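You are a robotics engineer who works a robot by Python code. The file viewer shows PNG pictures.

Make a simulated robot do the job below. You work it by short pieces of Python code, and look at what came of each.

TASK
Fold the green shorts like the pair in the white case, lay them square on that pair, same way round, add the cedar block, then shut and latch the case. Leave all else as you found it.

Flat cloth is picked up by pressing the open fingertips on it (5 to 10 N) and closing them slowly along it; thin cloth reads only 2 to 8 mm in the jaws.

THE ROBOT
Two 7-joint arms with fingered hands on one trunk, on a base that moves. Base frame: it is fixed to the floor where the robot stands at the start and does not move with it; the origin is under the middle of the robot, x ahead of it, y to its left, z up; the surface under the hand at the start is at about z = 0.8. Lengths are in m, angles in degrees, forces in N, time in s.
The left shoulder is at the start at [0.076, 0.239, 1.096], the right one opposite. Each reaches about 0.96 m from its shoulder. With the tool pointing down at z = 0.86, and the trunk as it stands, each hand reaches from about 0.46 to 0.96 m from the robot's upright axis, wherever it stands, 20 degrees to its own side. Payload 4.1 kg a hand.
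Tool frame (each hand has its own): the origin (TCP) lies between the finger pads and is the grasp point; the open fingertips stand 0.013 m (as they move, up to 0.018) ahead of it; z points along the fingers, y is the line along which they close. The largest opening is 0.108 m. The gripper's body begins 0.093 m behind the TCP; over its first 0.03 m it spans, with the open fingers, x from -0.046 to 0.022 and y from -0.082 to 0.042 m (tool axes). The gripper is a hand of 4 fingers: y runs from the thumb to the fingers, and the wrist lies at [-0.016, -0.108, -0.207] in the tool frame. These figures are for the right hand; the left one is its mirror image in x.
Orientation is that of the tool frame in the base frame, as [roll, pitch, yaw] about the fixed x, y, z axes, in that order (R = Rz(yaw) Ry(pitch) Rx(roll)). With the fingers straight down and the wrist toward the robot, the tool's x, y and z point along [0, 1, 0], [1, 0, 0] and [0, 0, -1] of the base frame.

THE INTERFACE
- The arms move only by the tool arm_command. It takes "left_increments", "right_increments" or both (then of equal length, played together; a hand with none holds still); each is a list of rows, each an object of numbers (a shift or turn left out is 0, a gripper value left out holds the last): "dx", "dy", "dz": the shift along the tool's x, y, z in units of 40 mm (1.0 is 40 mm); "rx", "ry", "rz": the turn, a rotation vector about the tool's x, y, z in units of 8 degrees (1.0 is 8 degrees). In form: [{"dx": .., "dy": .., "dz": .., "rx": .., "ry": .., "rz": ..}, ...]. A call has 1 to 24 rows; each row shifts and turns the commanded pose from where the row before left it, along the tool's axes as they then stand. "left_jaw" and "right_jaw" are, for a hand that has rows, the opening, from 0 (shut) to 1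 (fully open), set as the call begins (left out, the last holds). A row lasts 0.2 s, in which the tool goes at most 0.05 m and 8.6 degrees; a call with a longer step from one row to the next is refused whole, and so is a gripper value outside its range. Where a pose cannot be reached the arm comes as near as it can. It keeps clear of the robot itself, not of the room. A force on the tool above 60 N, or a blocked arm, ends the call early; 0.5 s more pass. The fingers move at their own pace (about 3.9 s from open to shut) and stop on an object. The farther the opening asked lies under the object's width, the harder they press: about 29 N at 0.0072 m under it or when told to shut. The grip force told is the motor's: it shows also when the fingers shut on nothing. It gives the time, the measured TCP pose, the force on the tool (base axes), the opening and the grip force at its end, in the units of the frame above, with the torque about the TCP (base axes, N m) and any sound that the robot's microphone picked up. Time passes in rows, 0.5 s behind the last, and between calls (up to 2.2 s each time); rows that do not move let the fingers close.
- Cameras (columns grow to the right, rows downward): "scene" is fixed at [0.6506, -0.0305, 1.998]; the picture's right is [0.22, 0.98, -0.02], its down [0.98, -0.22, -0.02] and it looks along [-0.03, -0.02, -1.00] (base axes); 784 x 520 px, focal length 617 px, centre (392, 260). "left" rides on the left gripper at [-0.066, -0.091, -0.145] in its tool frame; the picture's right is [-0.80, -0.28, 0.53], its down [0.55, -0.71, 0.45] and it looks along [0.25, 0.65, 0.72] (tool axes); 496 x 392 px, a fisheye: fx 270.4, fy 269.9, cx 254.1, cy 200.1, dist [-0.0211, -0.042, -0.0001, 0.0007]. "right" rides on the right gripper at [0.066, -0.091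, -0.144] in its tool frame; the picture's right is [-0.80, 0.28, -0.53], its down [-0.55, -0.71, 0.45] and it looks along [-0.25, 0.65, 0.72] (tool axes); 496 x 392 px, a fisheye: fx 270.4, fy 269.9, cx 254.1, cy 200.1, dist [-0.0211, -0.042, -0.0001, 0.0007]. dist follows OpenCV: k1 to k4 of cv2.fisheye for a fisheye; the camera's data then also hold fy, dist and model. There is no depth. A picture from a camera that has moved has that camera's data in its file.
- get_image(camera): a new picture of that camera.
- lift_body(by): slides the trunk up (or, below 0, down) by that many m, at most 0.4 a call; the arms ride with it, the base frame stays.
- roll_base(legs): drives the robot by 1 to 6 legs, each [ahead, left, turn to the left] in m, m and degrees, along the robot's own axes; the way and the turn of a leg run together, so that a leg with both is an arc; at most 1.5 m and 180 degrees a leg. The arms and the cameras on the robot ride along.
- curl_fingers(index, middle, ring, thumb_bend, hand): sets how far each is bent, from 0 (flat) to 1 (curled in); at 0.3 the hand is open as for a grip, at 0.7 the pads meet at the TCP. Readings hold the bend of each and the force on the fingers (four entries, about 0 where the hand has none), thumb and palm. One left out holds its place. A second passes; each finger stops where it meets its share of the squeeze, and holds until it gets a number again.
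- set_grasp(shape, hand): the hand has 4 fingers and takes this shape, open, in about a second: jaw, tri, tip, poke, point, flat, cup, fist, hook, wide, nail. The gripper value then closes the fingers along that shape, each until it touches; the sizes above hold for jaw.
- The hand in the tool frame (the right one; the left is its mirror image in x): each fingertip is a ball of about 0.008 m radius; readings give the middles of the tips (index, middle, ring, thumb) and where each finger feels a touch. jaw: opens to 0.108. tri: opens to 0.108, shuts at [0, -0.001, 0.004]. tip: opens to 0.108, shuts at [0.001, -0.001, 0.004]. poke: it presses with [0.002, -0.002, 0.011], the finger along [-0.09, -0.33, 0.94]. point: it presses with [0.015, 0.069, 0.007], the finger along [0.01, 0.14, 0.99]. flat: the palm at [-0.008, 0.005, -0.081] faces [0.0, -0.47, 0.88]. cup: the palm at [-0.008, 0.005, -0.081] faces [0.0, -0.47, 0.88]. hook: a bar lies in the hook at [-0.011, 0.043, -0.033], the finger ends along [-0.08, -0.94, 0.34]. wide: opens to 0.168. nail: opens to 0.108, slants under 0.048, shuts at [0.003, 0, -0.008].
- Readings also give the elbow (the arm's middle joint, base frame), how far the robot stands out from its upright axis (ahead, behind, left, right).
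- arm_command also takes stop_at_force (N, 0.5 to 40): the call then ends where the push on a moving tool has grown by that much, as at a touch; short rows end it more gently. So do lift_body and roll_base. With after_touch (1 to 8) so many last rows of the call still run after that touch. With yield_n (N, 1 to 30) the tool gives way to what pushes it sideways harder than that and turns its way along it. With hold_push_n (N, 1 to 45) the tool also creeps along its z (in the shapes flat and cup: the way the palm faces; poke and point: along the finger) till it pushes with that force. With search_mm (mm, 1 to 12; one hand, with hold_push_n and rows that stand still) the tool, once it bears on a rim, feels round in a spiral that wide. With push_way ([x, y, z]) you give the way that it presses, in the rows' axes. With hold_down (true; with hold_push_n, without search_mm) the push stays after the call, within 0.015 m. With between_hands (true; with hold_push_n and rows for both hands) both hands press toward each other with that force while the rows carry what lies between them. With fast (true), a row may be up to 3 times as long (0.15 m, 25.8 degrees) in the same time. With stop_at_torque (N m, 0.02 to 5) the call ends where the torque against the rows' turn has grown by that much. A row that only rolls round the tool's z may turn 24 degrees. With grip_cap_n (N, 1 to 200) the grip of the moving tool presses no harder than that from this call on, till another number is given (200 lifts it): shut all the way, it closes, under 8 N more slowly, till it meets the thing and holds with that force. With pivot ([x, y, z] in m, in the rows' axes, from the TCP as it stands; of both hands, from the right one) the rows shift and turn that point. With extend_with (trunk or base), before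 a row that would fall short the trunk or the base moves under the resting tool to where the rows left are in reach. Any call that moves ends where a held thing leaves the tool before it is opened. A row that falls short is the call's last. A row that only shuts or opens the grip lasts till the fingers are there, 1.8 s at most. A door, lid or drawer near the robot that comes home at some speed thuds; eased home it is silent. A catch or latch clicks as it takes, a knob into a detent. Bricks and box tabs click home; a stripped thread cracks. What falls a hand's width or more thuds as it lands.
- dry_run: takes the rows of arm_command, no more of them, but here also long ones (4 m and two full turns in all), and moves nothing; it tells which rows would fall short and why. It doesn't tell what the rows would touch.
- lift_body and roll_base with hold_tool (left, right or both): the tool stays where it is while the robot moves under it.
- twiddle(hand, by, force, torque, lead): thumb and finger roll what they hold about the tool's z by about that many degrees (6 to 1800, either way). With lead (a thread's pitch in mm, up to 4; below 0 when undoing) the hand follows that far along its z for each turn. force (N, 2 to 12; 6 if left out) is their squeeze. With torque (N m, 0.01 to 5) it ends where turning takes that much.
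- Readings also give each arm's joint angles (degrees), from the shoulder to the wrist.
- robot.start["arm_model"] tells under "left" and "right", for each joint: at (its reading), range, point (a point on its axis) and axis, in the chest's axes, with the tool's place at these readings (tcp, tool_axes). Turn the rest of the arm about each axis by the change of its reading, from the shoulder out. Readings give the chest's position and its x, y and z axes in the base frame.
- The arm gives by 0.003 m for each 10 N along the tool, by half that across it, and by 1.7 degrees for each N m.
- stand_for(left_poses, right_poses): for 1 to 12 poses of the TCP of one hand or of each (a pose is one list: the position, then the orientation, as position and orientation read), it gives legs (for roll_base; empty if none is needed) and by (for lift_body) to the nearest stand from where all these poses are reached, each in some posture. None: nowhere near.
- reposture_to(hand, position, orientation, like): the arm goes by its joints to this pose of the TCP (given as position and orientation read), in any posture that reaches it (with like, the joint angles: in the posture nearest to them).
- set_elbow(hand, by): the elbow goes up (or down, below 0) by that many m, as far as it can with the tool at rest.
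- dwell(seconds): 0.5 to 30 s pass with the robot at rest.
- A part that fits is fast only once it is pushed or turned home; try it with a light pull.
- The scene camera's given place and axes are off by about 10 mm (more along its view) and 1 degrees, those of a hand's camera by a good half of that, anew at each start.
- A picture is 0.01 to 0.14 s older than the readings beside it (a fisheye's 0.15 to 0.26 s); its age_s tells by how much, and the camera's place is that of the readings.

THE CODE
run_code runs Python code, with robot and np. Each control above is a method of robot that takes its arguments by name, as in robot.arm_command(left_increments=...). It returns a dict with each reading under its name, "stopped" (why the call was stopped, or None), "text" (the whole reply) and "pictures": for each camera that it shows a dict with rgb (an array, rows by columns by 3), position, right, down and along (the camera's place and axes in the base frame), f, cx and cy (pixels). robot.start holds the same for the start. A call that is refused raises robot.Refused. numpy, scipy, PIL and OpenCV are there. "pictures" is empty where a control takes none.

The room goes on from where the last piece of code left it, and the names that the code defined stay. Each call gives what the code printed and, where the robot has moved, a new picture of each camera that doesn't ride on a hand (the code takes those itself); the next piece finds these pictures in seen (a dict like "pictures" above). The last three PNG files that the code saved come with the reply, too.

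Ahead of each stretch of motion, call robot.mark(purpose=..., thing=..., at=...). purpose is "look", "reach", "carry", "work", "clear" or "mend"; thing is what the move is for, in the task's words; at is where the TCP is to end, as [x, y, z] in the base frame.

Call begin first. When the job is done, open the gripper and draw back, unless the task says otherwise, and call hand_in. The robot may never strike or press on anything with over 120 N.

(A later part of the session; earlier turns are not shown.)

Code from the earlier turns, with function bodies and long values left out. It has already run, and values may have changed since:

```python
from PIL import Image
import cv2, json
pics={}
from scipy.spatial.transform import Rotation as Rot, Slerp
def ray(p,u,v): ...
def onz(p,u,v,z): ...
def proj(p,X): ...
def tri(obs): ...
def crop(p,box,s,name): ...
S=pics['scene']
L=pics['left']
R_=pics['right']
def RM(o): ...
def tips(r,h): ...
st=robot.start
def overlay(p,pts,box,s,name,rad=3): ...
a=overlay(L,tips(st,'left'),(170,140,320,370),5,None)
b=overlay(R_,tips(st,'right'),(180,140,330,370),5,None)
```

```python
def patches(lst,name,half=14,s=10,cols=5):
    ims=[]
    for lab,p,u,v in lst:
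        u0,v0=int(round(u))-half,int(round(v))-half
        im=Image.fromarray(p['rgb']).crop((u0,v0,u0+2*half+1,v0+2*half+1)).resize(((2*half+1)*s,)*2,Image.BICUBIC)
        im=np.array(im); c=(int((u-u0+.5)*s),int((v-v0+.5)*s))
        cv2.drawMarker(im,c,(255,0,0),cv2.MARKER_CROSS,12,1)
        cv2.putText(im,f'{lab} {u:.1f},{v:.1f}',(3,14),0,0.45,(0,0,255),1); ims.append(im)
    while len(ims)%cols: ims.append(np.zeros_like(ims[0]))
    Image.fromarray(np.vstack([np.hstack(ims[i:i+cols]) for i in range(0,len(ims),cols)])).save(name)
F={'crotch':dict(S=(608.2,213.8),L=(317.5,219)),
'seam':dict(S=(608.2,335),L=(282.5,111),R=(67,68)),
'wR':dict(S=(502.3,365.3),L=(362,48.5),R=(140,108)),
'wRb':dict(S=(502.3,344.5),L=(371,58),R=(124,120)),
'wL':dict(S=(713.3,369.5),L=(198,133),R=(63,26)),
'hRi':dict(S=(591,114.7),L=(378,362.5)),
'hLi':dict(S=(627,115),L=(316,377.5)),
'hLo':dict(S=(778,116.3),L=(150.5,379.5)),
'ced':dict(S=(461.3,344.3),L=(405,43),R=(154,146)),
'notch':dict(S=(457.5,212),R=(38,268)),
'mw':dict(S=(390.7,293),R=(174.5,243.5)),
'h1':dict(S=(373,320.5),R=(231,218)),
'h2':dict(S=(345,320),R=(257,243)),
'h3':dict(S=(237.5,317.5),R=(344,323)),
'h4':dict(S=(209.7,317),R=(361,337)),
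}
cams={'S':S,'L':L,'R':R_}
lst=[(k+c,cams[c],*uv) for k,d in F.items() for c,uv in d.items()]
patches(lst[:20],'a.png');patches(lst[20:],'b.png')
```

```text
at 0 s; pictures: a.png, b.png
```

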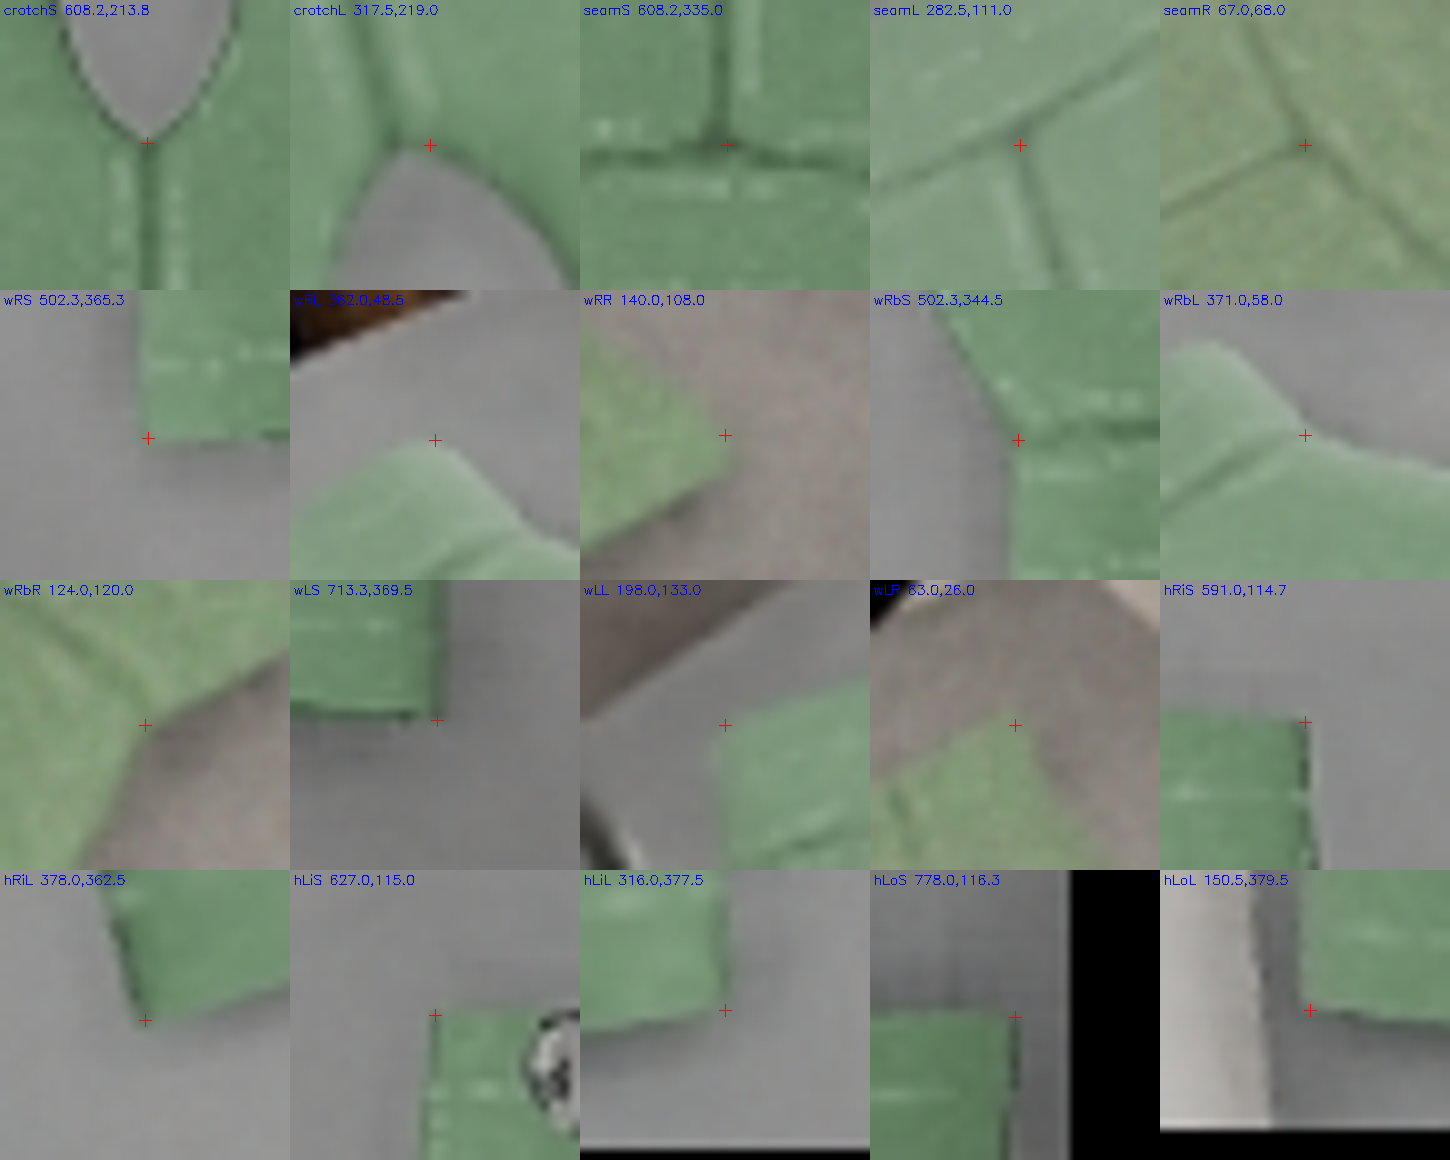

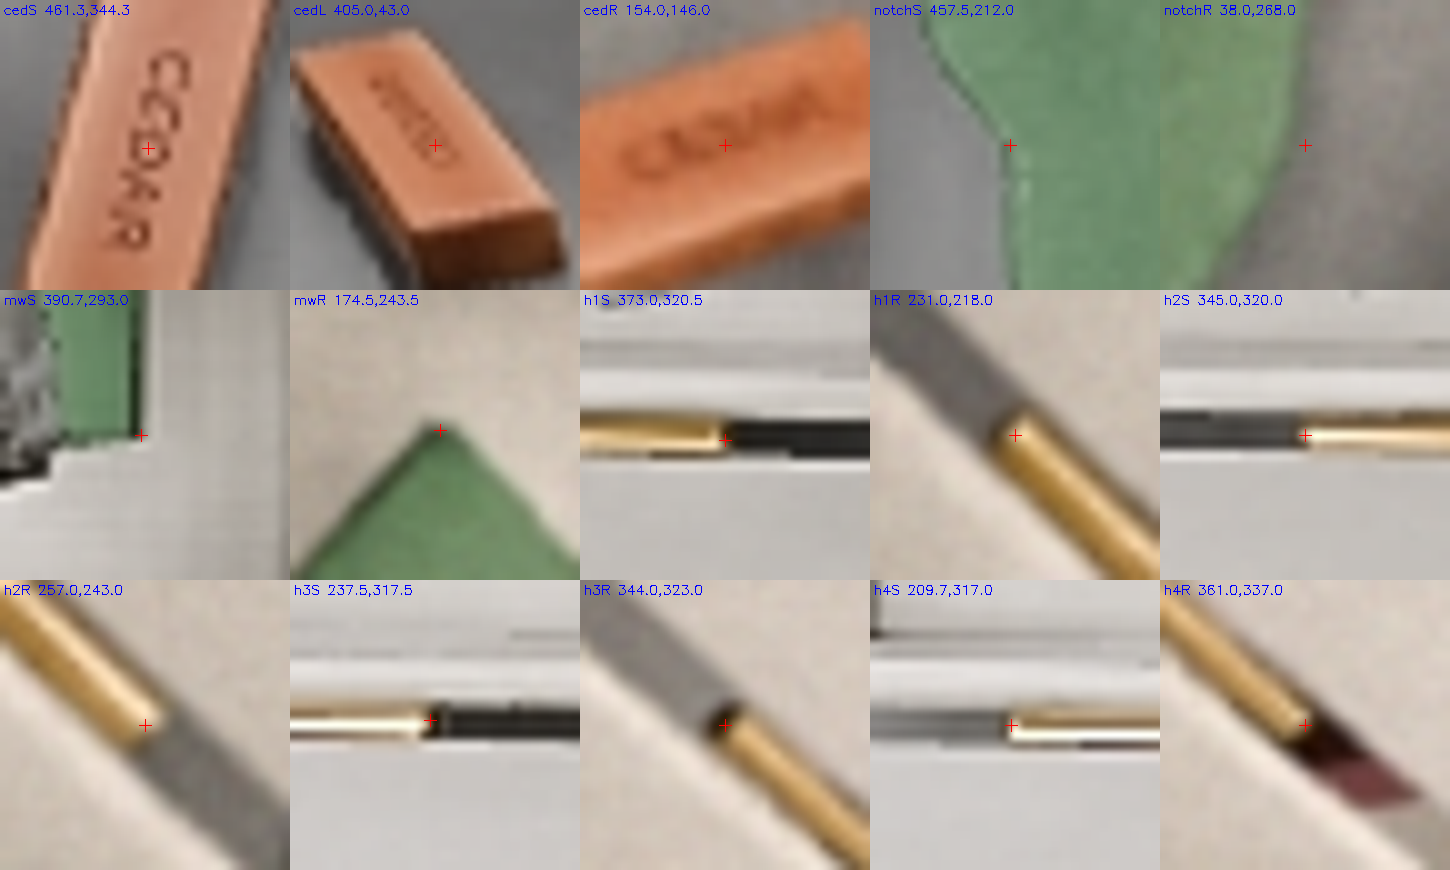

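```python
from scipy.optimize import least_squares
F['crotch']['L']=(315,219.2);F['seam']['S']=(607.8,335.2);F['seam']['L']=(282,109.7);F['seam']['R']=(67.5,68)
F['wR']['R']=(140.8,109);F['wR']['L']=(361,48.7);F['wL']['L']=(197.5,134);F['wL']['R']=(62.8,24.5);F['wL']['S']=(713,369)
F['ced']={'S':(461.6,344.5),'L':(403,40.8),'R':(154,144.8)};del F['notch'];F['hLo']['L']=(149.8,379.5)
F['h1']['S']=(373,320.2);F['h1']['R']=(230.5,217.5);F['h3']['S']=(237.2,317.8)
def corr(p,x):
    q=dict(p);B=np.stack([p['right'],p['down'],p['along']],1)
    B2=B@Rot.from_rotvec(x[3:]).as_matrix()
    q['position']=np.array(p['position'])+B@x[:3];q['right'],q['down'],q['along']=B2.T
    return q
# observations: (camname, picture, point key or 3D, uv, sigma)
OBS=[(c,cams[c],k,uv,0.8) for k,d in F.items() for c,uv in d.items()]
tl,tr=tips(st,'left'),tips(st,'right')
OBS+=[('S',S,tl[0],(646,191.5),1.5),('S',S,tl[1],(657,190.5),1.5),('S',S,tl[3],(639.5,120.5),1.5),('S',S,tr[0],(378,293),2),
('L',L,tl[0],(243.1,190.7),1),('L',L,tl[1],(226.7,202.1),1),('L',L,tl[2],(208.5,209.9),1),('L',L,tl[3],(275.5,335),3),
('R',R_,tr[0],(259.1,186.9),1),('R',R_,tr[1],(276.9,199.1),1),('R',R_,tr[2],(297.1,207.9),1),('R',R_,tr[3],(219,341),3)]
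def bundle(OBS,extra=None):
    keys=sorted({o[2] for o in OBS if isinstance(o[2],str)})
    X0=[tri([(o[1],*o[3]) for o in OBS if isinstance(o[2],str) and o[2]==k])[0] for k in keys]
    def res(x):
        C={'S':x[:6],'L':x[6:12],'R':x[12:18]};P=dict(zip(keys,x[18:].reshape(-1,3)))
        r=[C['S']/np.array([.008,.008,.012,.015,.015,.015]),C['L']/np.array([.004]*3+[.009]*3),C['R']/np.array([.004]*3+[.009]*3)]
        for c,p,k,uv,s in OBS:
            r.append((proj(corr(p,C[c]),P[k] if isinstance(k,str) else k)[0]-uv)/s)
        if extra: r.append(np.array(extra(P)))
        return np.concatenate(r)
    s=least_squares(res,np.r_[np.zeros(18),np.ravel(X0)],loss='soft_l1')
    x=s.x;return {'S':x[:6],'L':x[6:12],'R':x[12:18]},dict(zip(keys,x[18:].reshape(-1,3))),s
def ex(P):
    z=np.array([P[k][2] for k in['crotch','hRi','hLi','hLo','seam','wRb','wR','wL']]);h=np.array([P[k][2] for k in['h1','h2','h3','h4']])
    return np.r_[(z-z.mean())/.003,(h-h.mean())/.001]
CAL,P,s=bundle(OBS,ex)
print(CAL,s.cost)
for k in P: print(k,P[k])
print(np.round(s.fun,1))
```

```text
{'S': array([ 0.012 , -0.0039,  0.0154,  0.0036, -0.0007, -0.014 ]), 'L': array([-0.0004, -0.0003, -0.0104,  0.0016,  0.0017,  0.0052]), 'R': array([ 0.0058, -0.0001,  0.0029, -0.0091,  0.0009, -0.0159])} 16.943521262265886
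ced [0.7939 0.0609 0.8164]
crotch [0.6075 0.3845 0.8029]
h1 [ 0.7117 -0.0891  0.8872]
h2 [ 0.7014 -0.1368  0.887 ]
h3 [ 0.659  -0.3253  0.8871]
h4 [ 0.6479 -0.3739  0.8875]
hLi [0.431  0.4588 0.8054]
hLo [0.4925 0.7361 0.8051]
hRi [0.4167 0.3921 0.8057]
mw [ 0.6723 -0.0512  0.8135]
seam [0.8333 0.335  0.803 ]
wL [0.9326 0.5091 0.8135]
wR [0.8499 0.1298 0.8079]
wRb [0.8107 0.1374 0.8049]
[ 1.5 -0.5  1.3  0.2 -0.  -0.9 -0.1 -0.1 -2.6  0.2  0.2  0.6  1.4 -0.
  0.7 -1.   0.1 -1.8 -0.4 -0.6 -0.4 -0.3 -0.3  0.  -0.3 -0.3 -0.4 -0.1
  1.3  0.7  0.9 -0.1 -0.2  0.6  0.5 -0.1  1.   0.1  0.4 -0.5 -0.5  0.4
 -0.4  1.1  0.2  0.5  0.1  0.   0.   0.   0.  -0.2 -0.  -0.1 -0.1  0.
 -0.2  0.   0.3 -0.1 -0.2 -0.3  0.1  0.5 -0.3  0.  -0.2 -0.1 -0.  -0.1
  0.  -0.1  0.7 -0.2  0.5  0.1  0.1 -0.1  0.2 -0.1 -0.4  0.1 -0.9 -0.1
 -0.3  0.4 -0.3 -0.1  0.1 -0.1  0.  -0.5  0.6 -0.2 -0.3 -0.5  0.1  1.1
 -0.5  0.  -0.6 -0.9  0.8 -0.5 -0.3  0.9  0.9  0.3 -1.  -0.1 -0.2 -0.3
 -1.  -0.4  0.6  2.5 -0.  -0.2 -0.1  0.3]
at 0 s; pictures: none, as the robot has not moved
```

```python
def cs(p,c='S'): return corr(p,CAL[c])
Sc=cs(S)
a,b=onz(Sc,443.2,112.3,.803),onz(Sc,778,116.3,.803); print('hem dir',np.degrees(np.arctan2(*(b-a)[[0,1]])))
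a,b=onz(Sc,193,74.5,.8),onz(Sc,783,81.5,.8); print('table dir',np.degrees(np.arctan2(*(b-a)[[0,1]])),a,b)
a,b=P['h4'],P['h1']; print('hinge dir',np.degrees(np.arctan2(*(b-a)[[0,1]])))
a,b=P['crotch'],P['seam']; print('seam dir',np.degrees(np.arctan2(*(b-a)[[1,0]])))
TH=-12.55
EU=np.array([np.cos(np.radians(TH)),np.sin(np.radians(TH)),0]);EV=np.array([-EU[1],EU[0],0]);EZ=np.array([0,0,1.])
BT=np.stack([EU,EV,EZ],1)
def W(*a): return BT@np.ravel(a).astype(float)
def T(X): return np.asarray(X)@BT
def top(p,z,ur,vr,name,res=0.0007,grid=0.05,pts=None):
    us=np.arange(ur[0],ur[1],res);vs=np.arange(vr[0],vr[1],res)
    U,V=np.meshgrid(us,vs,indexing='ij')
    X=np.stack([U.ravel(),V.ravel(),np.full(U.size,z)],1)@BT.T
    q=proj(p,X).astype(np.float32)
    im=cv2.remap(p['rgb'],q[:,0].reshape(U.shape),q[:,1].reshape(U.shape),cv2.INTER_CUBIC)
    if grid:
        ov=im.copy()
        for u in np.arange(np.ceil(ur[0]/grid)*grid,ur[1],grid):
            y=int(round((u-ur[0])/res));cv2.line(ov,(0,y),(im.shape[1],y),(0,0,255),1);cv2.putText(im,f'{u:.2f}',(2,y-2),0,.45,(255,0,0),1);cv2.putText(ov,f'{u:.2f}',(2,y-2),0,.45,(255,0,0),1)
        for v in np.arange(np.ceil(vr[0]/grid)*grid,vr[1],grid):
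            x=int(round((v-vr[0])/res));cv2.line(ov,(x,0),(x,im.shape[0]),(0,0,255),1);cv2.putText(im,f'{v:.2f}',(x+2,12),0,.45,(255,0,0),1);cv2.putText(ov,f'{v:.2f}',(x+2,12),0,.45,(255,0,0),1)
        im=cv2.addWeighted(im,.75,ov,.25,0)
    if pts is not None:
        for t in pts: cv2.circle(im,(int((t[1]-vr[0])/res),int((t[0]-ur[0])/res)),3,(255,0,255),-1)
    if name: Image.fromarray(im).save(name)
    return im
top(Sc,.803,(.2,.95),(-.35,.9),'a.png',res=.0008)
for k in P: print(k,T(P[k]))
for n,q,z in [('case NR',(180,114),.887),('case NL',(414,118),.887),('case FL',(411,318),.887),('case FR',(175,314),.887),('base front',(365,76),.25)]: print(n,T(onz(Sc,*q,z)))
print(T(st['left_position']),T(st['right_position']))
```

```text
hem dir 12.650219832279593
table dir 12.71591396347937 [ 0.1791 -0.3426  0.8   ] [0.4286 0.7633 0.8   ]
hinge dir 12.617995114887838
seam dir -12.35865023464711
ced [0.7617 0.232  0.8164]
crotch [0.5095 0.5073 0.8029]
h1 [0.7141 0.0677 0.8872]
h2 [0.7144 0.0189 0.887 ]
h3 [ 0.7139 -0.1743  0.8871]
h4 [ 0.7137 -0.2242  0.8875]
hLi [0.321  0.5415 0.8054]
hLo [0.3208 0.8255 0.8051]
hRi [0.3216 0.4733 0.8057]
mw [0.6674 0.0962 0.8135]
seam [0.7406 0.5081 0.803 ]
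wL [0.7997 0.6996 0.8135]
wR [0.8014 0.3114 0.8079]
wRb [0.7614 0.3103 0.8049]
case NR [ 0.3497 -0.2864  0.887 ]
case NL [0.3526 0.1349 0.887 ]
case FL [0.7091 0.135  0.887 ]
case FR [ 0.7093 -0.2862  0.887 ]
base front [0.0685 0.001  0.25  ]
[0.4255 0.5233 0.9372] [0.6039 0.0592 1.0162]
at 0 s; pictures: a.png
```

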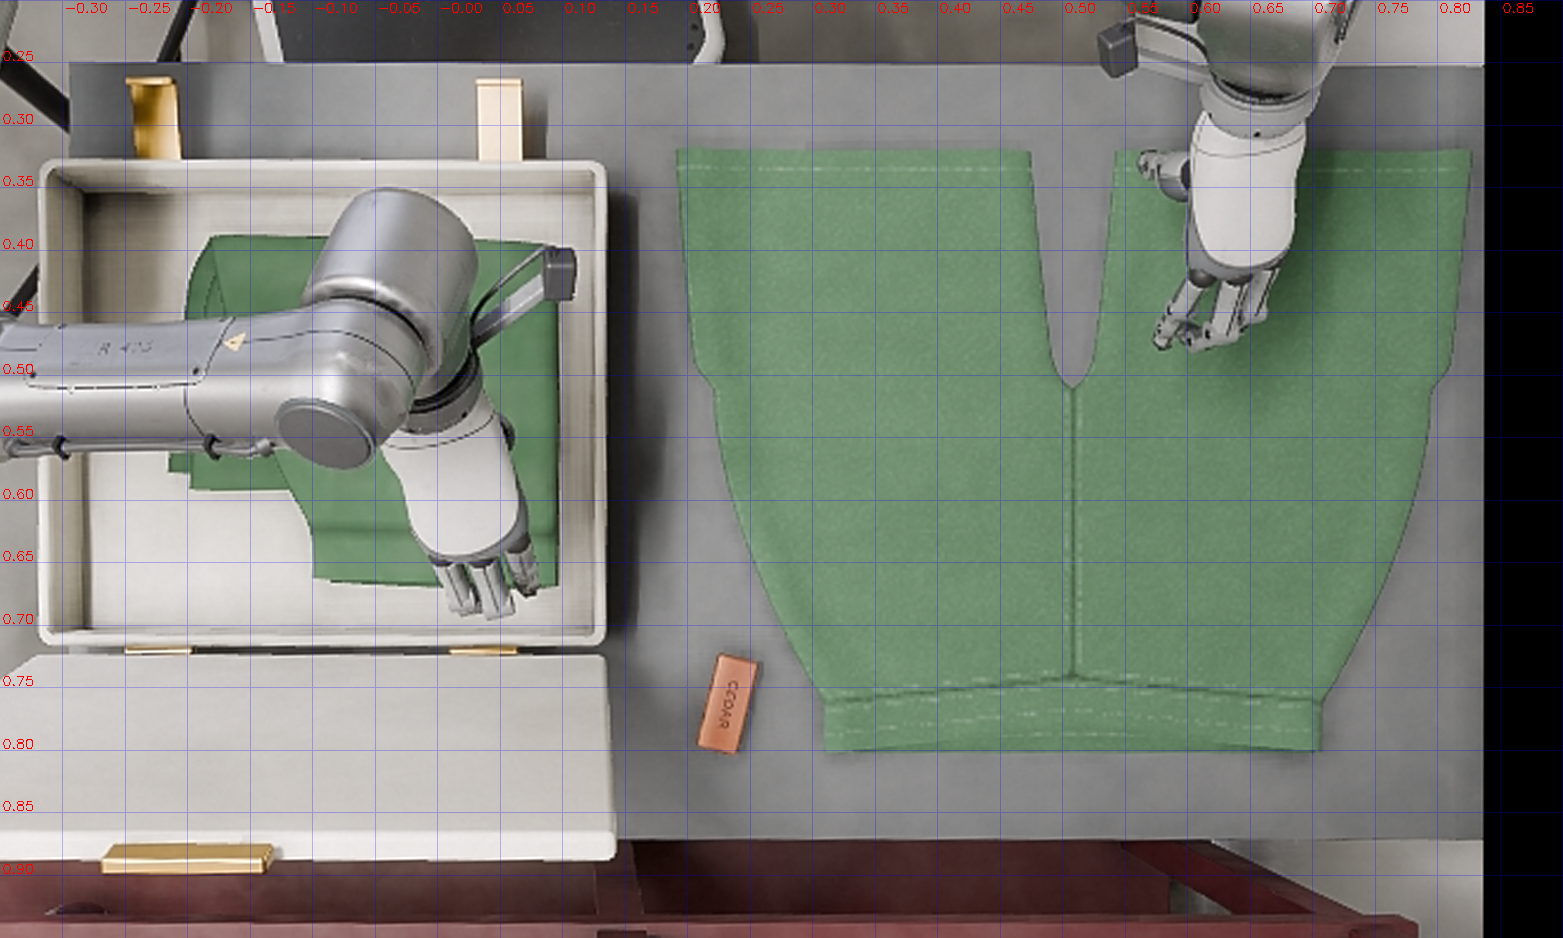

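```python
R0=np.array([[0,1,0],[1,0,0],[0,0,-1.]])
def rx(a): return Rot.from_euler('x',a,degrees=True).as_matrix()
def ry(a): return Rot.from_euler('y',a,degrees=True).as_matrix()
def rz(a): return Rot.from_euler('z',a,degrees=True).as_matrix()
def ori(yaw=0,roll=0,pitch=0):
    # table axes; roll>0: fingers point left(+v); pitch>0: fingers point away(+u)
    return BT@rx(roll)@rz(yaw)@ry(-pitch)@R0
def pose(r,h): return np.array(r[h+'_position']),RM(r[h+'_orientation'])
def rows(p0,path):
    out=[];p,R=p0
    for q,Q in path:
        d=R.T@(q-p)/.04;w=Rot.from_matrix(R.T@Q).as_rotvec(degrees=True)/8
        out.append(dict(dx=float(d[0]),dy=float(d[1]),dz=float(d[2]),rx=float(w[0]),ry=float(w[1]),rz=float(w[2])));p,R=q,Q
    return out
cur=st
def emu(path,stand,lift=0):
    # poses as they would be for the present base if the base stood at stand=(u,v,heading rel. table)
    x,y,h=cur['robot x, y, heading'];b=W(stand[0],stand[1],0);M=rz(h-(TH+stand[2]))
    return [(M@(p-b)+np.array([x,y,-lift]),M@R) for p,R in path]
VC=.508
def foldpath(u,r,yaw,n=8,roll=55,zend=.84):
    out=[]
    for k in range(n+1):
        s=k/n;a=np.pi*s
        v=VC+r*np.cos(a);z=.813+(zend-.813)*s+r*(.55*np.sin(a)+.40*(1-abs(np.cos(a))))
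        out.append((W(u,v,z),ori(yaw,roll*s)))
    return out
near=foldpath(.365,.295,25);far=foldpath(.755,.18,-10)
pre=lambda p:[(p[0][0]+[0,0,.1],p[0][1])]+p
stand=(-.08,.55,-15)
r=robot.dry_run(left_increments=rows(pose(cur,'left'),emu(pre(far),stand)),right_increments=rows(pose(cur,'right'),emu(pre(near),stand)))
print(r.keys());print(r['text'])
```

```text
dict_keys(['stopped', 'text', 'left hand would fall short', 'right hand would fall short', 'left fingertips at the last pose, as now bent (base frame)', 'right fingertips at the last pose, as now bent (base frame)', 'pictures'])
left hand would fall short: row 8, 9, 10 (row 8: the arm is stretched; short by 0.031 m and 3.0 degrees; no clear posture reaches the last pose from here; it does with the base 0.141 m ahead and -0.141 to the left and the trunk moved by -0.3; with extend_with the robot looks for a place from which the rows are in reach)
right hand would fall short: row 1, 2, 9, 10 (row 1: the arm would meet the robot's body; short by 0.012 m and 1.0 degrees; another posture of the arm reaches the last pose; with extend_with the robot looks for a place from which the rows are in reach)
left fingertips at the last pose, as now bent (base frame): [[0.919, 0.015, 0.823], [0.921, 0.027, 0.838], [0.922, 0.034, 0.855], [0.801, 0.003, 0.854]]
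right fingertips at the last pose, as now bent (base frame): [[0.558, -0.171, 0.866], [0.57, -0.178, 0.852], [0.58, -0.188, 0.841], [0.469, -0.237, 0.813]]
at 0 s; pictures: scene
```

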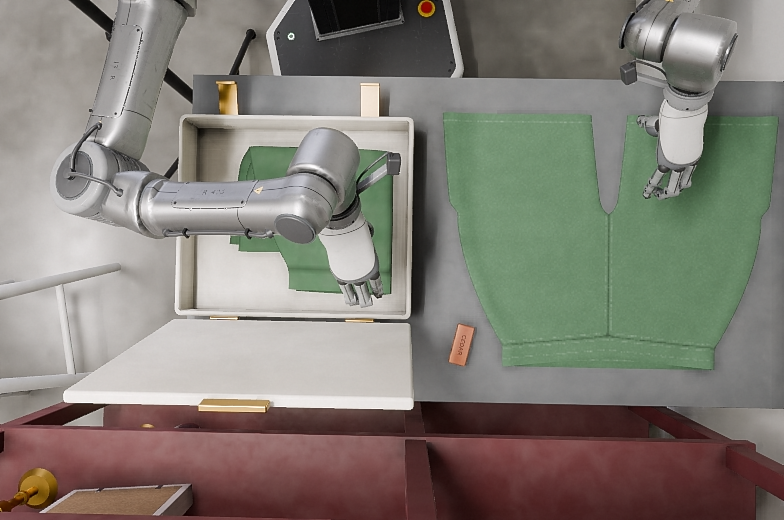

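```python
AM=st['arm_model']
def fk(h,q):
    m=AM[h];R=np.eye(3);t=np.zeros(3);pts=[];axs=[]
    for i in range(7):
        p=np.array(m['point'][i]);a=np.array(m['axis'][i]);a=a/np.linalg.norm(a)
        pts.append(R@p+t);axs.append(R@a)
        Ri=Rot.from_rotvec(a*np.radians(q[i]-m['at'][i])).as_matrix()
        t=R@(p-Ri@p)+t;R=R@Ri
    return R@np.array(m['tcp'])+t,R@np.array(m['tool_axes']).T,np.array(pts),np.array(axs)
for h in['left','right']:
    p,R,pts,ax=fk(h,AM[h]['at']);print(pts,np.linalg.norm(pts[3]-pts[1]),np.linalg.norm(pts[5]-pts[3]),R.T@(pts[5]-p),R.T@(pts[6]-p),R.T@ax[6])
import time,itertools
def dry(Lp,Rp,stand=None,lift=0):
    kw={}
    if Lp: kw['left_increments']=rows(pose(cur,'left'),emu(Lp,stand,lift) if stand else Lp)
    if Rp: kw['right_increments']=rows(pose(cur,'right'),emu(Rp,stand,lift) if stand else Rp)
    r=robot.dry_run(**kw)
    return {k[:5]:v for k,v in r.items() if 'short' in k or 'reach' in k} or r['text'][:200]
t0=time.time()
for stand,yn,yf,roll in [((-.05,.55,-15),35,-20,40),((-.05,.5,-25),35,-30,40),((-.1,.55,-30),20,-30,40),((-.05,.6,-30),20,-30,40),((-.05,.5,0),45,0,40)]:
    print(stand,yn,yf,roll,dry(pre(foldpath(.755,.18,yf,roll=roll)),pre(foldpath(.365,.295,yn,roll=roll)),stand),time.time()-t0)
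```

```text
[[ 0.0659  0.1644  0.0007]
 [ 0.0716  0.2377  0.0016]
 [ 0.0908  0.3432 -0.0397]
 [ 0.1657  0.5875 -0.1264]
 [ 0.2503  0.5357 -0.0782]
 [ 0.4127  0.4319  0.054 ]
 [ 0.446   0.432   0.0103]] 0.3841859575778376 0.3431683551844488 [ 0.0162 -0.1082 -0.2069] [ 0.0162 -0.0751 -0.1631] [ 0.0001 -0.6018 -0.7986]
[[ 0.0659 -0.167   0.0003]
 [ 0.0873 -0.2352  0.0179]
 [ 0.1859 -0.2941  0.02  ]
 [ 0.4306 -0.4066  0.0377]
 [ 0.4836 -0.3208  0.0822]
 [ 0.4853 -0.0925  0.1323]
 [ 0.5186 -0.0924  0.0885]] 0.38421984592157654 0.33256587317402253 [-0.0162 -0.1082 -0.207 ] [-0.0162 -0.0751 -0.163 ] [0.0001 0.6018 0.7987]
(-0.05, 0.55, -15) 35 -20 40 {'left ': 'row 9, 10 (row 9: the arm is stretched; short by 0.011 m and 1.0 degrees; no clear posture reaches the last pose from here; it does with the base 0.141 m ahead and -0.141 to the left; with extend_with the robot looks for a place from which the rows are in reach)', 'right': 'row 9, 10 (row 9: joint 7 at its end (1 is at the shoulder); short by 0.096 m and 5.0 degrees; another posture of the arm reaches the last pose; with extend_with the robot looks for a place from which the rows are in reach)'} 1.1981737613677979
(-0.05, 0.5, -25) 35 -30 40 {'right': "row 1, 2, 3, 4, 9, 10 (row 1: the arm would meet the robot's body; short by 0.137 m and 12.0 degrees; another posture of the arm reaches the last pose; with extend_with the robot looks for a place from which the rows are in reach)"} 1.8714675903320312
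(-0.1, 0.55, -30) 20 -30 40 {'left ': 'row 10 (row 10: the arm is stretched; short by 0.009 m and 1.0 degrees; no clear posture reaches the last pose from here; it does with the base 0.1 m ahead and 0.0 to the left; it does with the tool turned by [-1.0, -12.0, -8.0] degrees about the base axes; with extend_with the robot looks for a place from which the rows are in reach)', 'right': "row 1, 2, 3, 4, 9, 10 (row 1: the arm would meet the robot's body; short by 0.14 m and 11.0 degrees; another posture of the arm reaches the last pose; with extend_with the robot looks for a place from which the rows are in reach)"} 3.2223424911499023
(-0.05, 0.6, -30) 20 -30 40 {'left ': 'row 4, 10 (row 4: the arm would meet the other arm; short by 0.064 m and 5.0 degrees; another posture of the arm reaches the last pose; with extend_with the robot looks for a place from which the rows are in reach)', 'right': 'row 1, 2, 3, 4, 9, 10 (row 1: the arm would meet the other arm; short by 0.085 m and 7.0 degrees; another posture of the arm reaches the last pose; with extend_with the robot looks for a place from which the rows are in reach)'} 4.3526694774627686
(-0.05, 0.5, 0) 45 0 40 {'left ': "row 8, 9, 10 (row 8: the arm would meet the robot's body; short by 0.031 m and 3.0 degrees; no clear posture reaches the last pose from here; it does with the base 0.141 m ahead and -0.141 to the left and the trunk moved by 0.15; with extend_with the robot looks for a place from which the rows are in reach)", 'right': 'row 8, 9, 10 (row 8: joint 7 at its end (1 is at the shoulder); short by 0.006 m and 0.0 degrees; another posture of the arm reaches the last pose; with extend_with the robot looks for a place from which the rows are in reach)'} 5.5787622928619385
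at 0 s; pictures: scene
```

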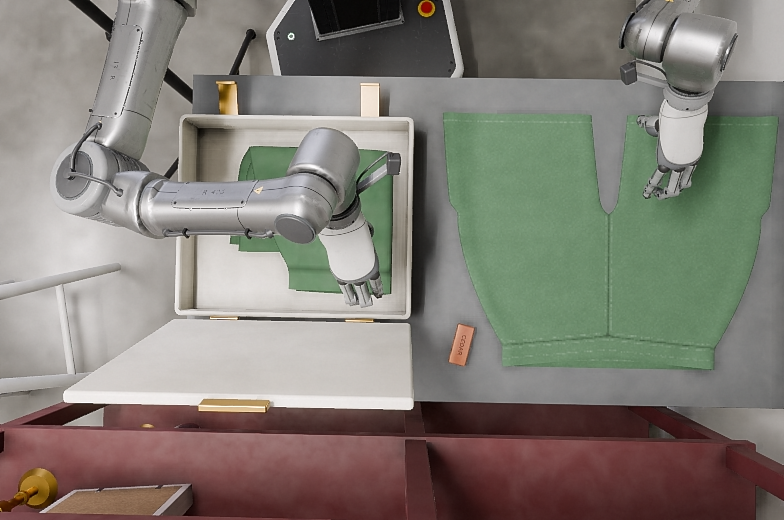

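```python
Lc=cs(L,'L');Rc=cs(R_,'R')
im=Image.fromarray(S['rgb']).crop((560,0,784,130)).resize((1344,780),Image.LANCZOS);im.save('a.png')
crop(L,(60,0,330,200),5,'b.png')
crop(S,(0,0,480,300),3,'c.png')
for q in [(735,2),(738,40),(738,75)]: print('S floor',T(onz(Sc,*q,0)))
for q in [(256,85),(252,60),(246,37)]: print('L floor',T(onz(Lc,*q,0)))
for q in [(146,300),(147,385),(183,135),(225,107)]: print('L table',T(onz(Lc,*q,0.8)))
print(T(Sc['position']))
```

```text
S floor [-0.2642  1.17    0.    ]
S floor [-0.1409  1.1795  0.    ]
S floor [-0.0276  1.1796  0.    ]
L floor [2.3352 0.8532 0.    ]
L floor [2.8427 0.8317 0.    ]
L floor [3.5885 0.8286 0.    ]
L table [0.4728 0.8369 0.8   ]
L table [0.3084 0.8422 0.8   ]
L table [0.8589 0.761  0.8   ]
L table [0.8611 0.6321 0.8   ]
[0.6374 0.1233 1.9824]
at 0 s; pictures: a.png, b.png, c.png
```

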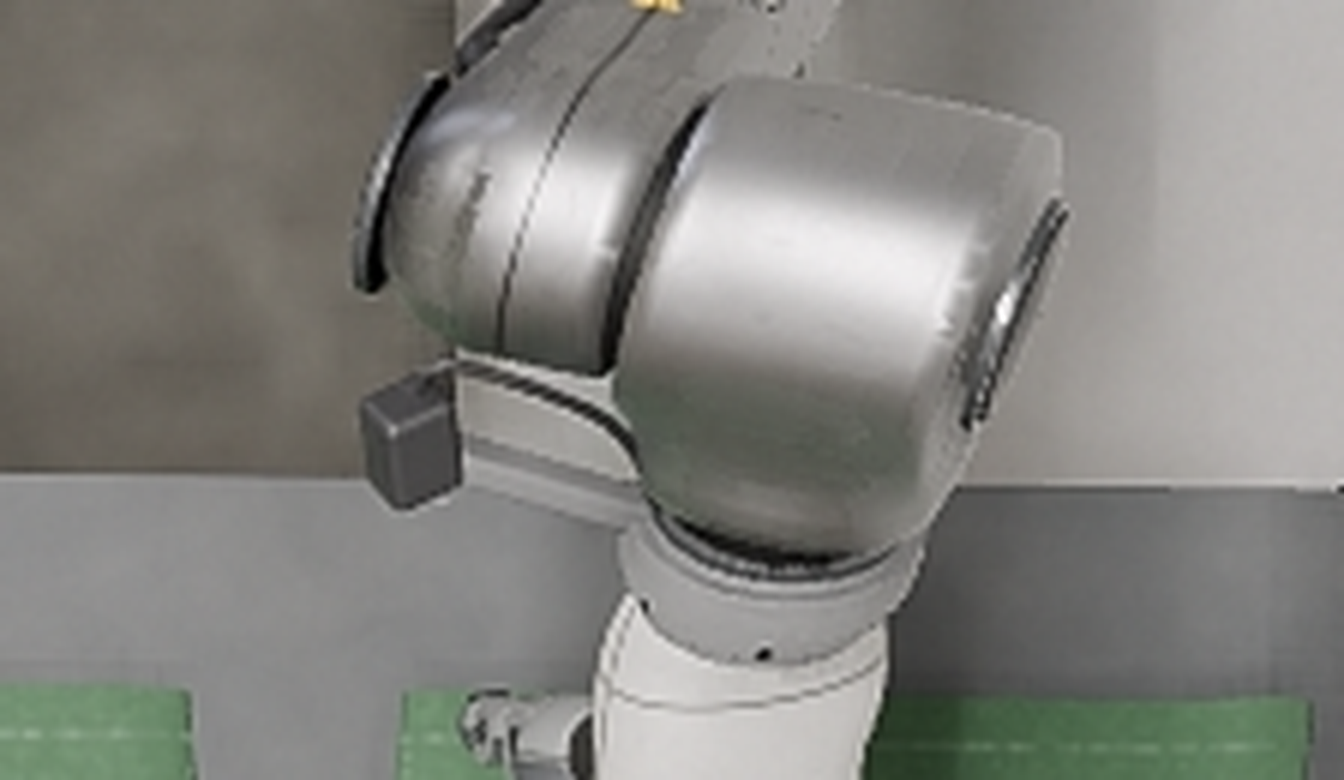

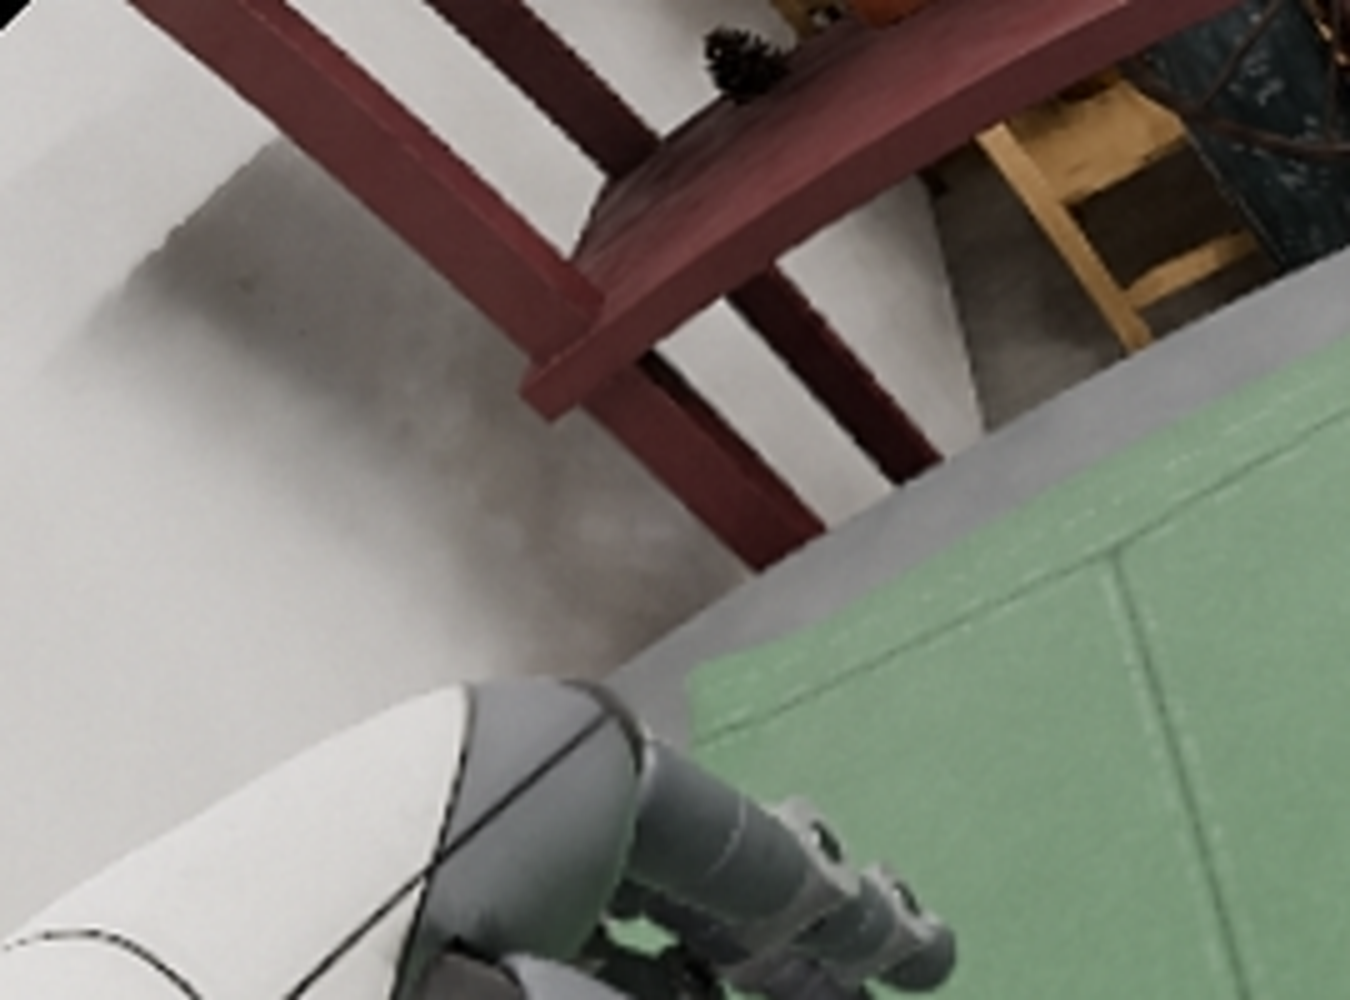

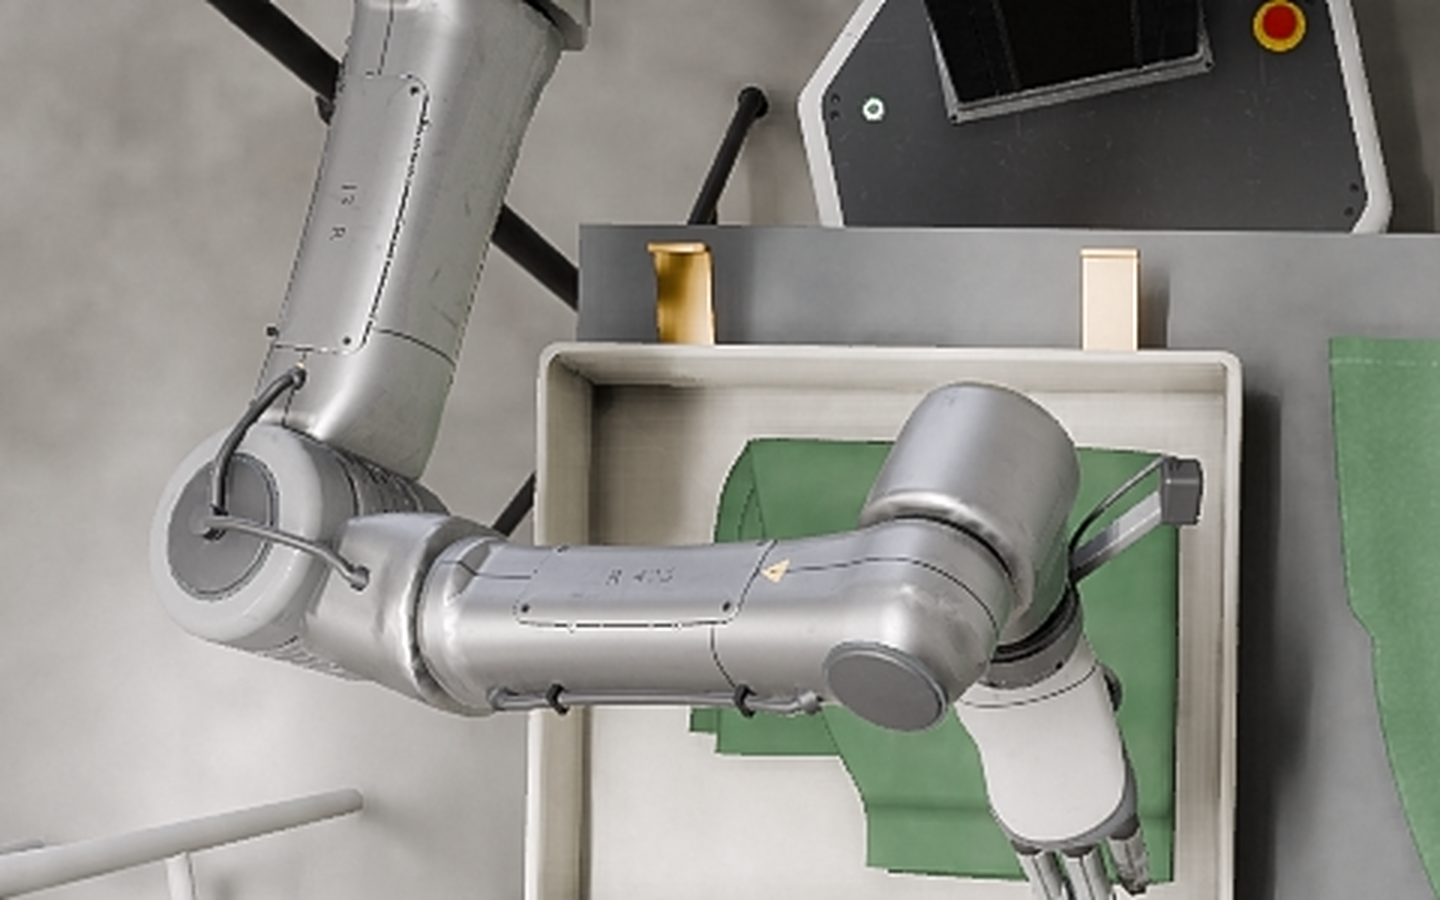

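```python
for q in [(636,3),(636,58)]: print('wall foot',T(onz(Sc,*q,0)))
for z in [.15,.2,.25,.3,.35]:
    print(z,[onz(Sc,*q,z)[:2].round(3).tolist() for q in [(267,35),(273,73),(287,2),(463,70),(449,2),(459,77)]])
def chest(r): return np.array(r['chest position']),np.array(r['chest axes']).T
def armpts(r,h):
    c,A=chest(r);p,R,pts,ax=fk(h,r[h+'_joint angles']);return c+pts@A.T,ax@A.T
pl=[]
for h in['left','right']:
    pts,ax=armpts(st,h);pl+=list(pts);print(h,T(pts),T(ax))
    for k in np.arange(-.1,.101,.025): pl+= [pts[5]+k*ax[5],pts[3]+k*ax[3],pts[5]+k*ax[6]]
overlay(Sc,np.array(pl),(0,0,784,330),2,'a.png')
overlay(Lc,np.array([W(u,v,.8) for u in np.arange(.25,.88,.025) for v in (.83,.85,.87)]),(100,100,300,392),4,'b.png',2);
```

```text
wall foot [-0.2589  0.8543  0.    ]
wall foot [-0.0798  0.8552  0.    ]
0.15 [[-0.15, -0.278], [-0.033, -0.283], [-0.236, -0.199], [0.077, 0.277], [-0.133, 0.278], [0.095, 0.261]]
0.2 [[-0.128, -0.271], [-0.015, -0.276], [-0.212, -0.194], [0.093, 0.269], [-0.112, 0.27], [0.11, 0.253]]
0.25 [[-0.107, -0.264], [0.004, -0.268], [-0.188, -0.189], [0.108, 0.261], [-0.091, 0.262], [0.125, 0.246]]
0.3 [[-0.085, -0.257], [0.023, -0.261], [-0.164, -0.184], [0.124, 0.253], [-0.069, 0.254], [0.14, 0.238]]
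0.35 [[-0.063, -0.25], [0.041, -0.254], [-0.14, -0.179], [0.139, 0.245], [-0.048, 0.246], [0.156, 0.23]]
left [[0.0323 0.177  1.0951]
 [0.022  0.2497 1.0958]
 [0.0177 0.3568 1.0543]
 [0.0374 0.6113 0.9669]
 [0.1314 0.5793 1.015 ]
 [0.3128 0.5135 1.1468]
 [0.3451 0.5208 1.103 ]] [[ 0.2076 -0.9325 -0.2955]
 [ 0.9592  0.1346  0.2488]
 [ 0.0369 -0.9316  0.3616]
 [ 0.3384 -0.3288 -0.8817]
 [-0.702   0.5357 -0.4693]
 [-0.3659 -0.8366 -0.4076]
 [-0.5886 -0.1311  0.7977]]
right [[ 0.1043 -0.1465  1.0951]
 [ 0.1401 -0.2084  1.1127]
 [ 0.2492 -0.2444  1.1145]
 [ 0.5126 -0.3009  1.1314]
 [ 0.5458 -0.2055  1.1756]
 [ 0.4979  0.0178  1.2254]
 [ 0.5302  0.025   1.1814]] [[ 0.2076 -0.9325  0.2955]
 [-0.0893 -0.3189 -0.9436]
 [ 0.9495 -0.3134  0.0162]
 [-0.1394 -0.3753  0.9164]
 [ 0.0189  0.9243  0.3813]
 [-0.7994  0.243  -0.5495]
 [ 0.5883  0.1311 -0.7979]]
at 0 s; pictures: a.png, b.png
```

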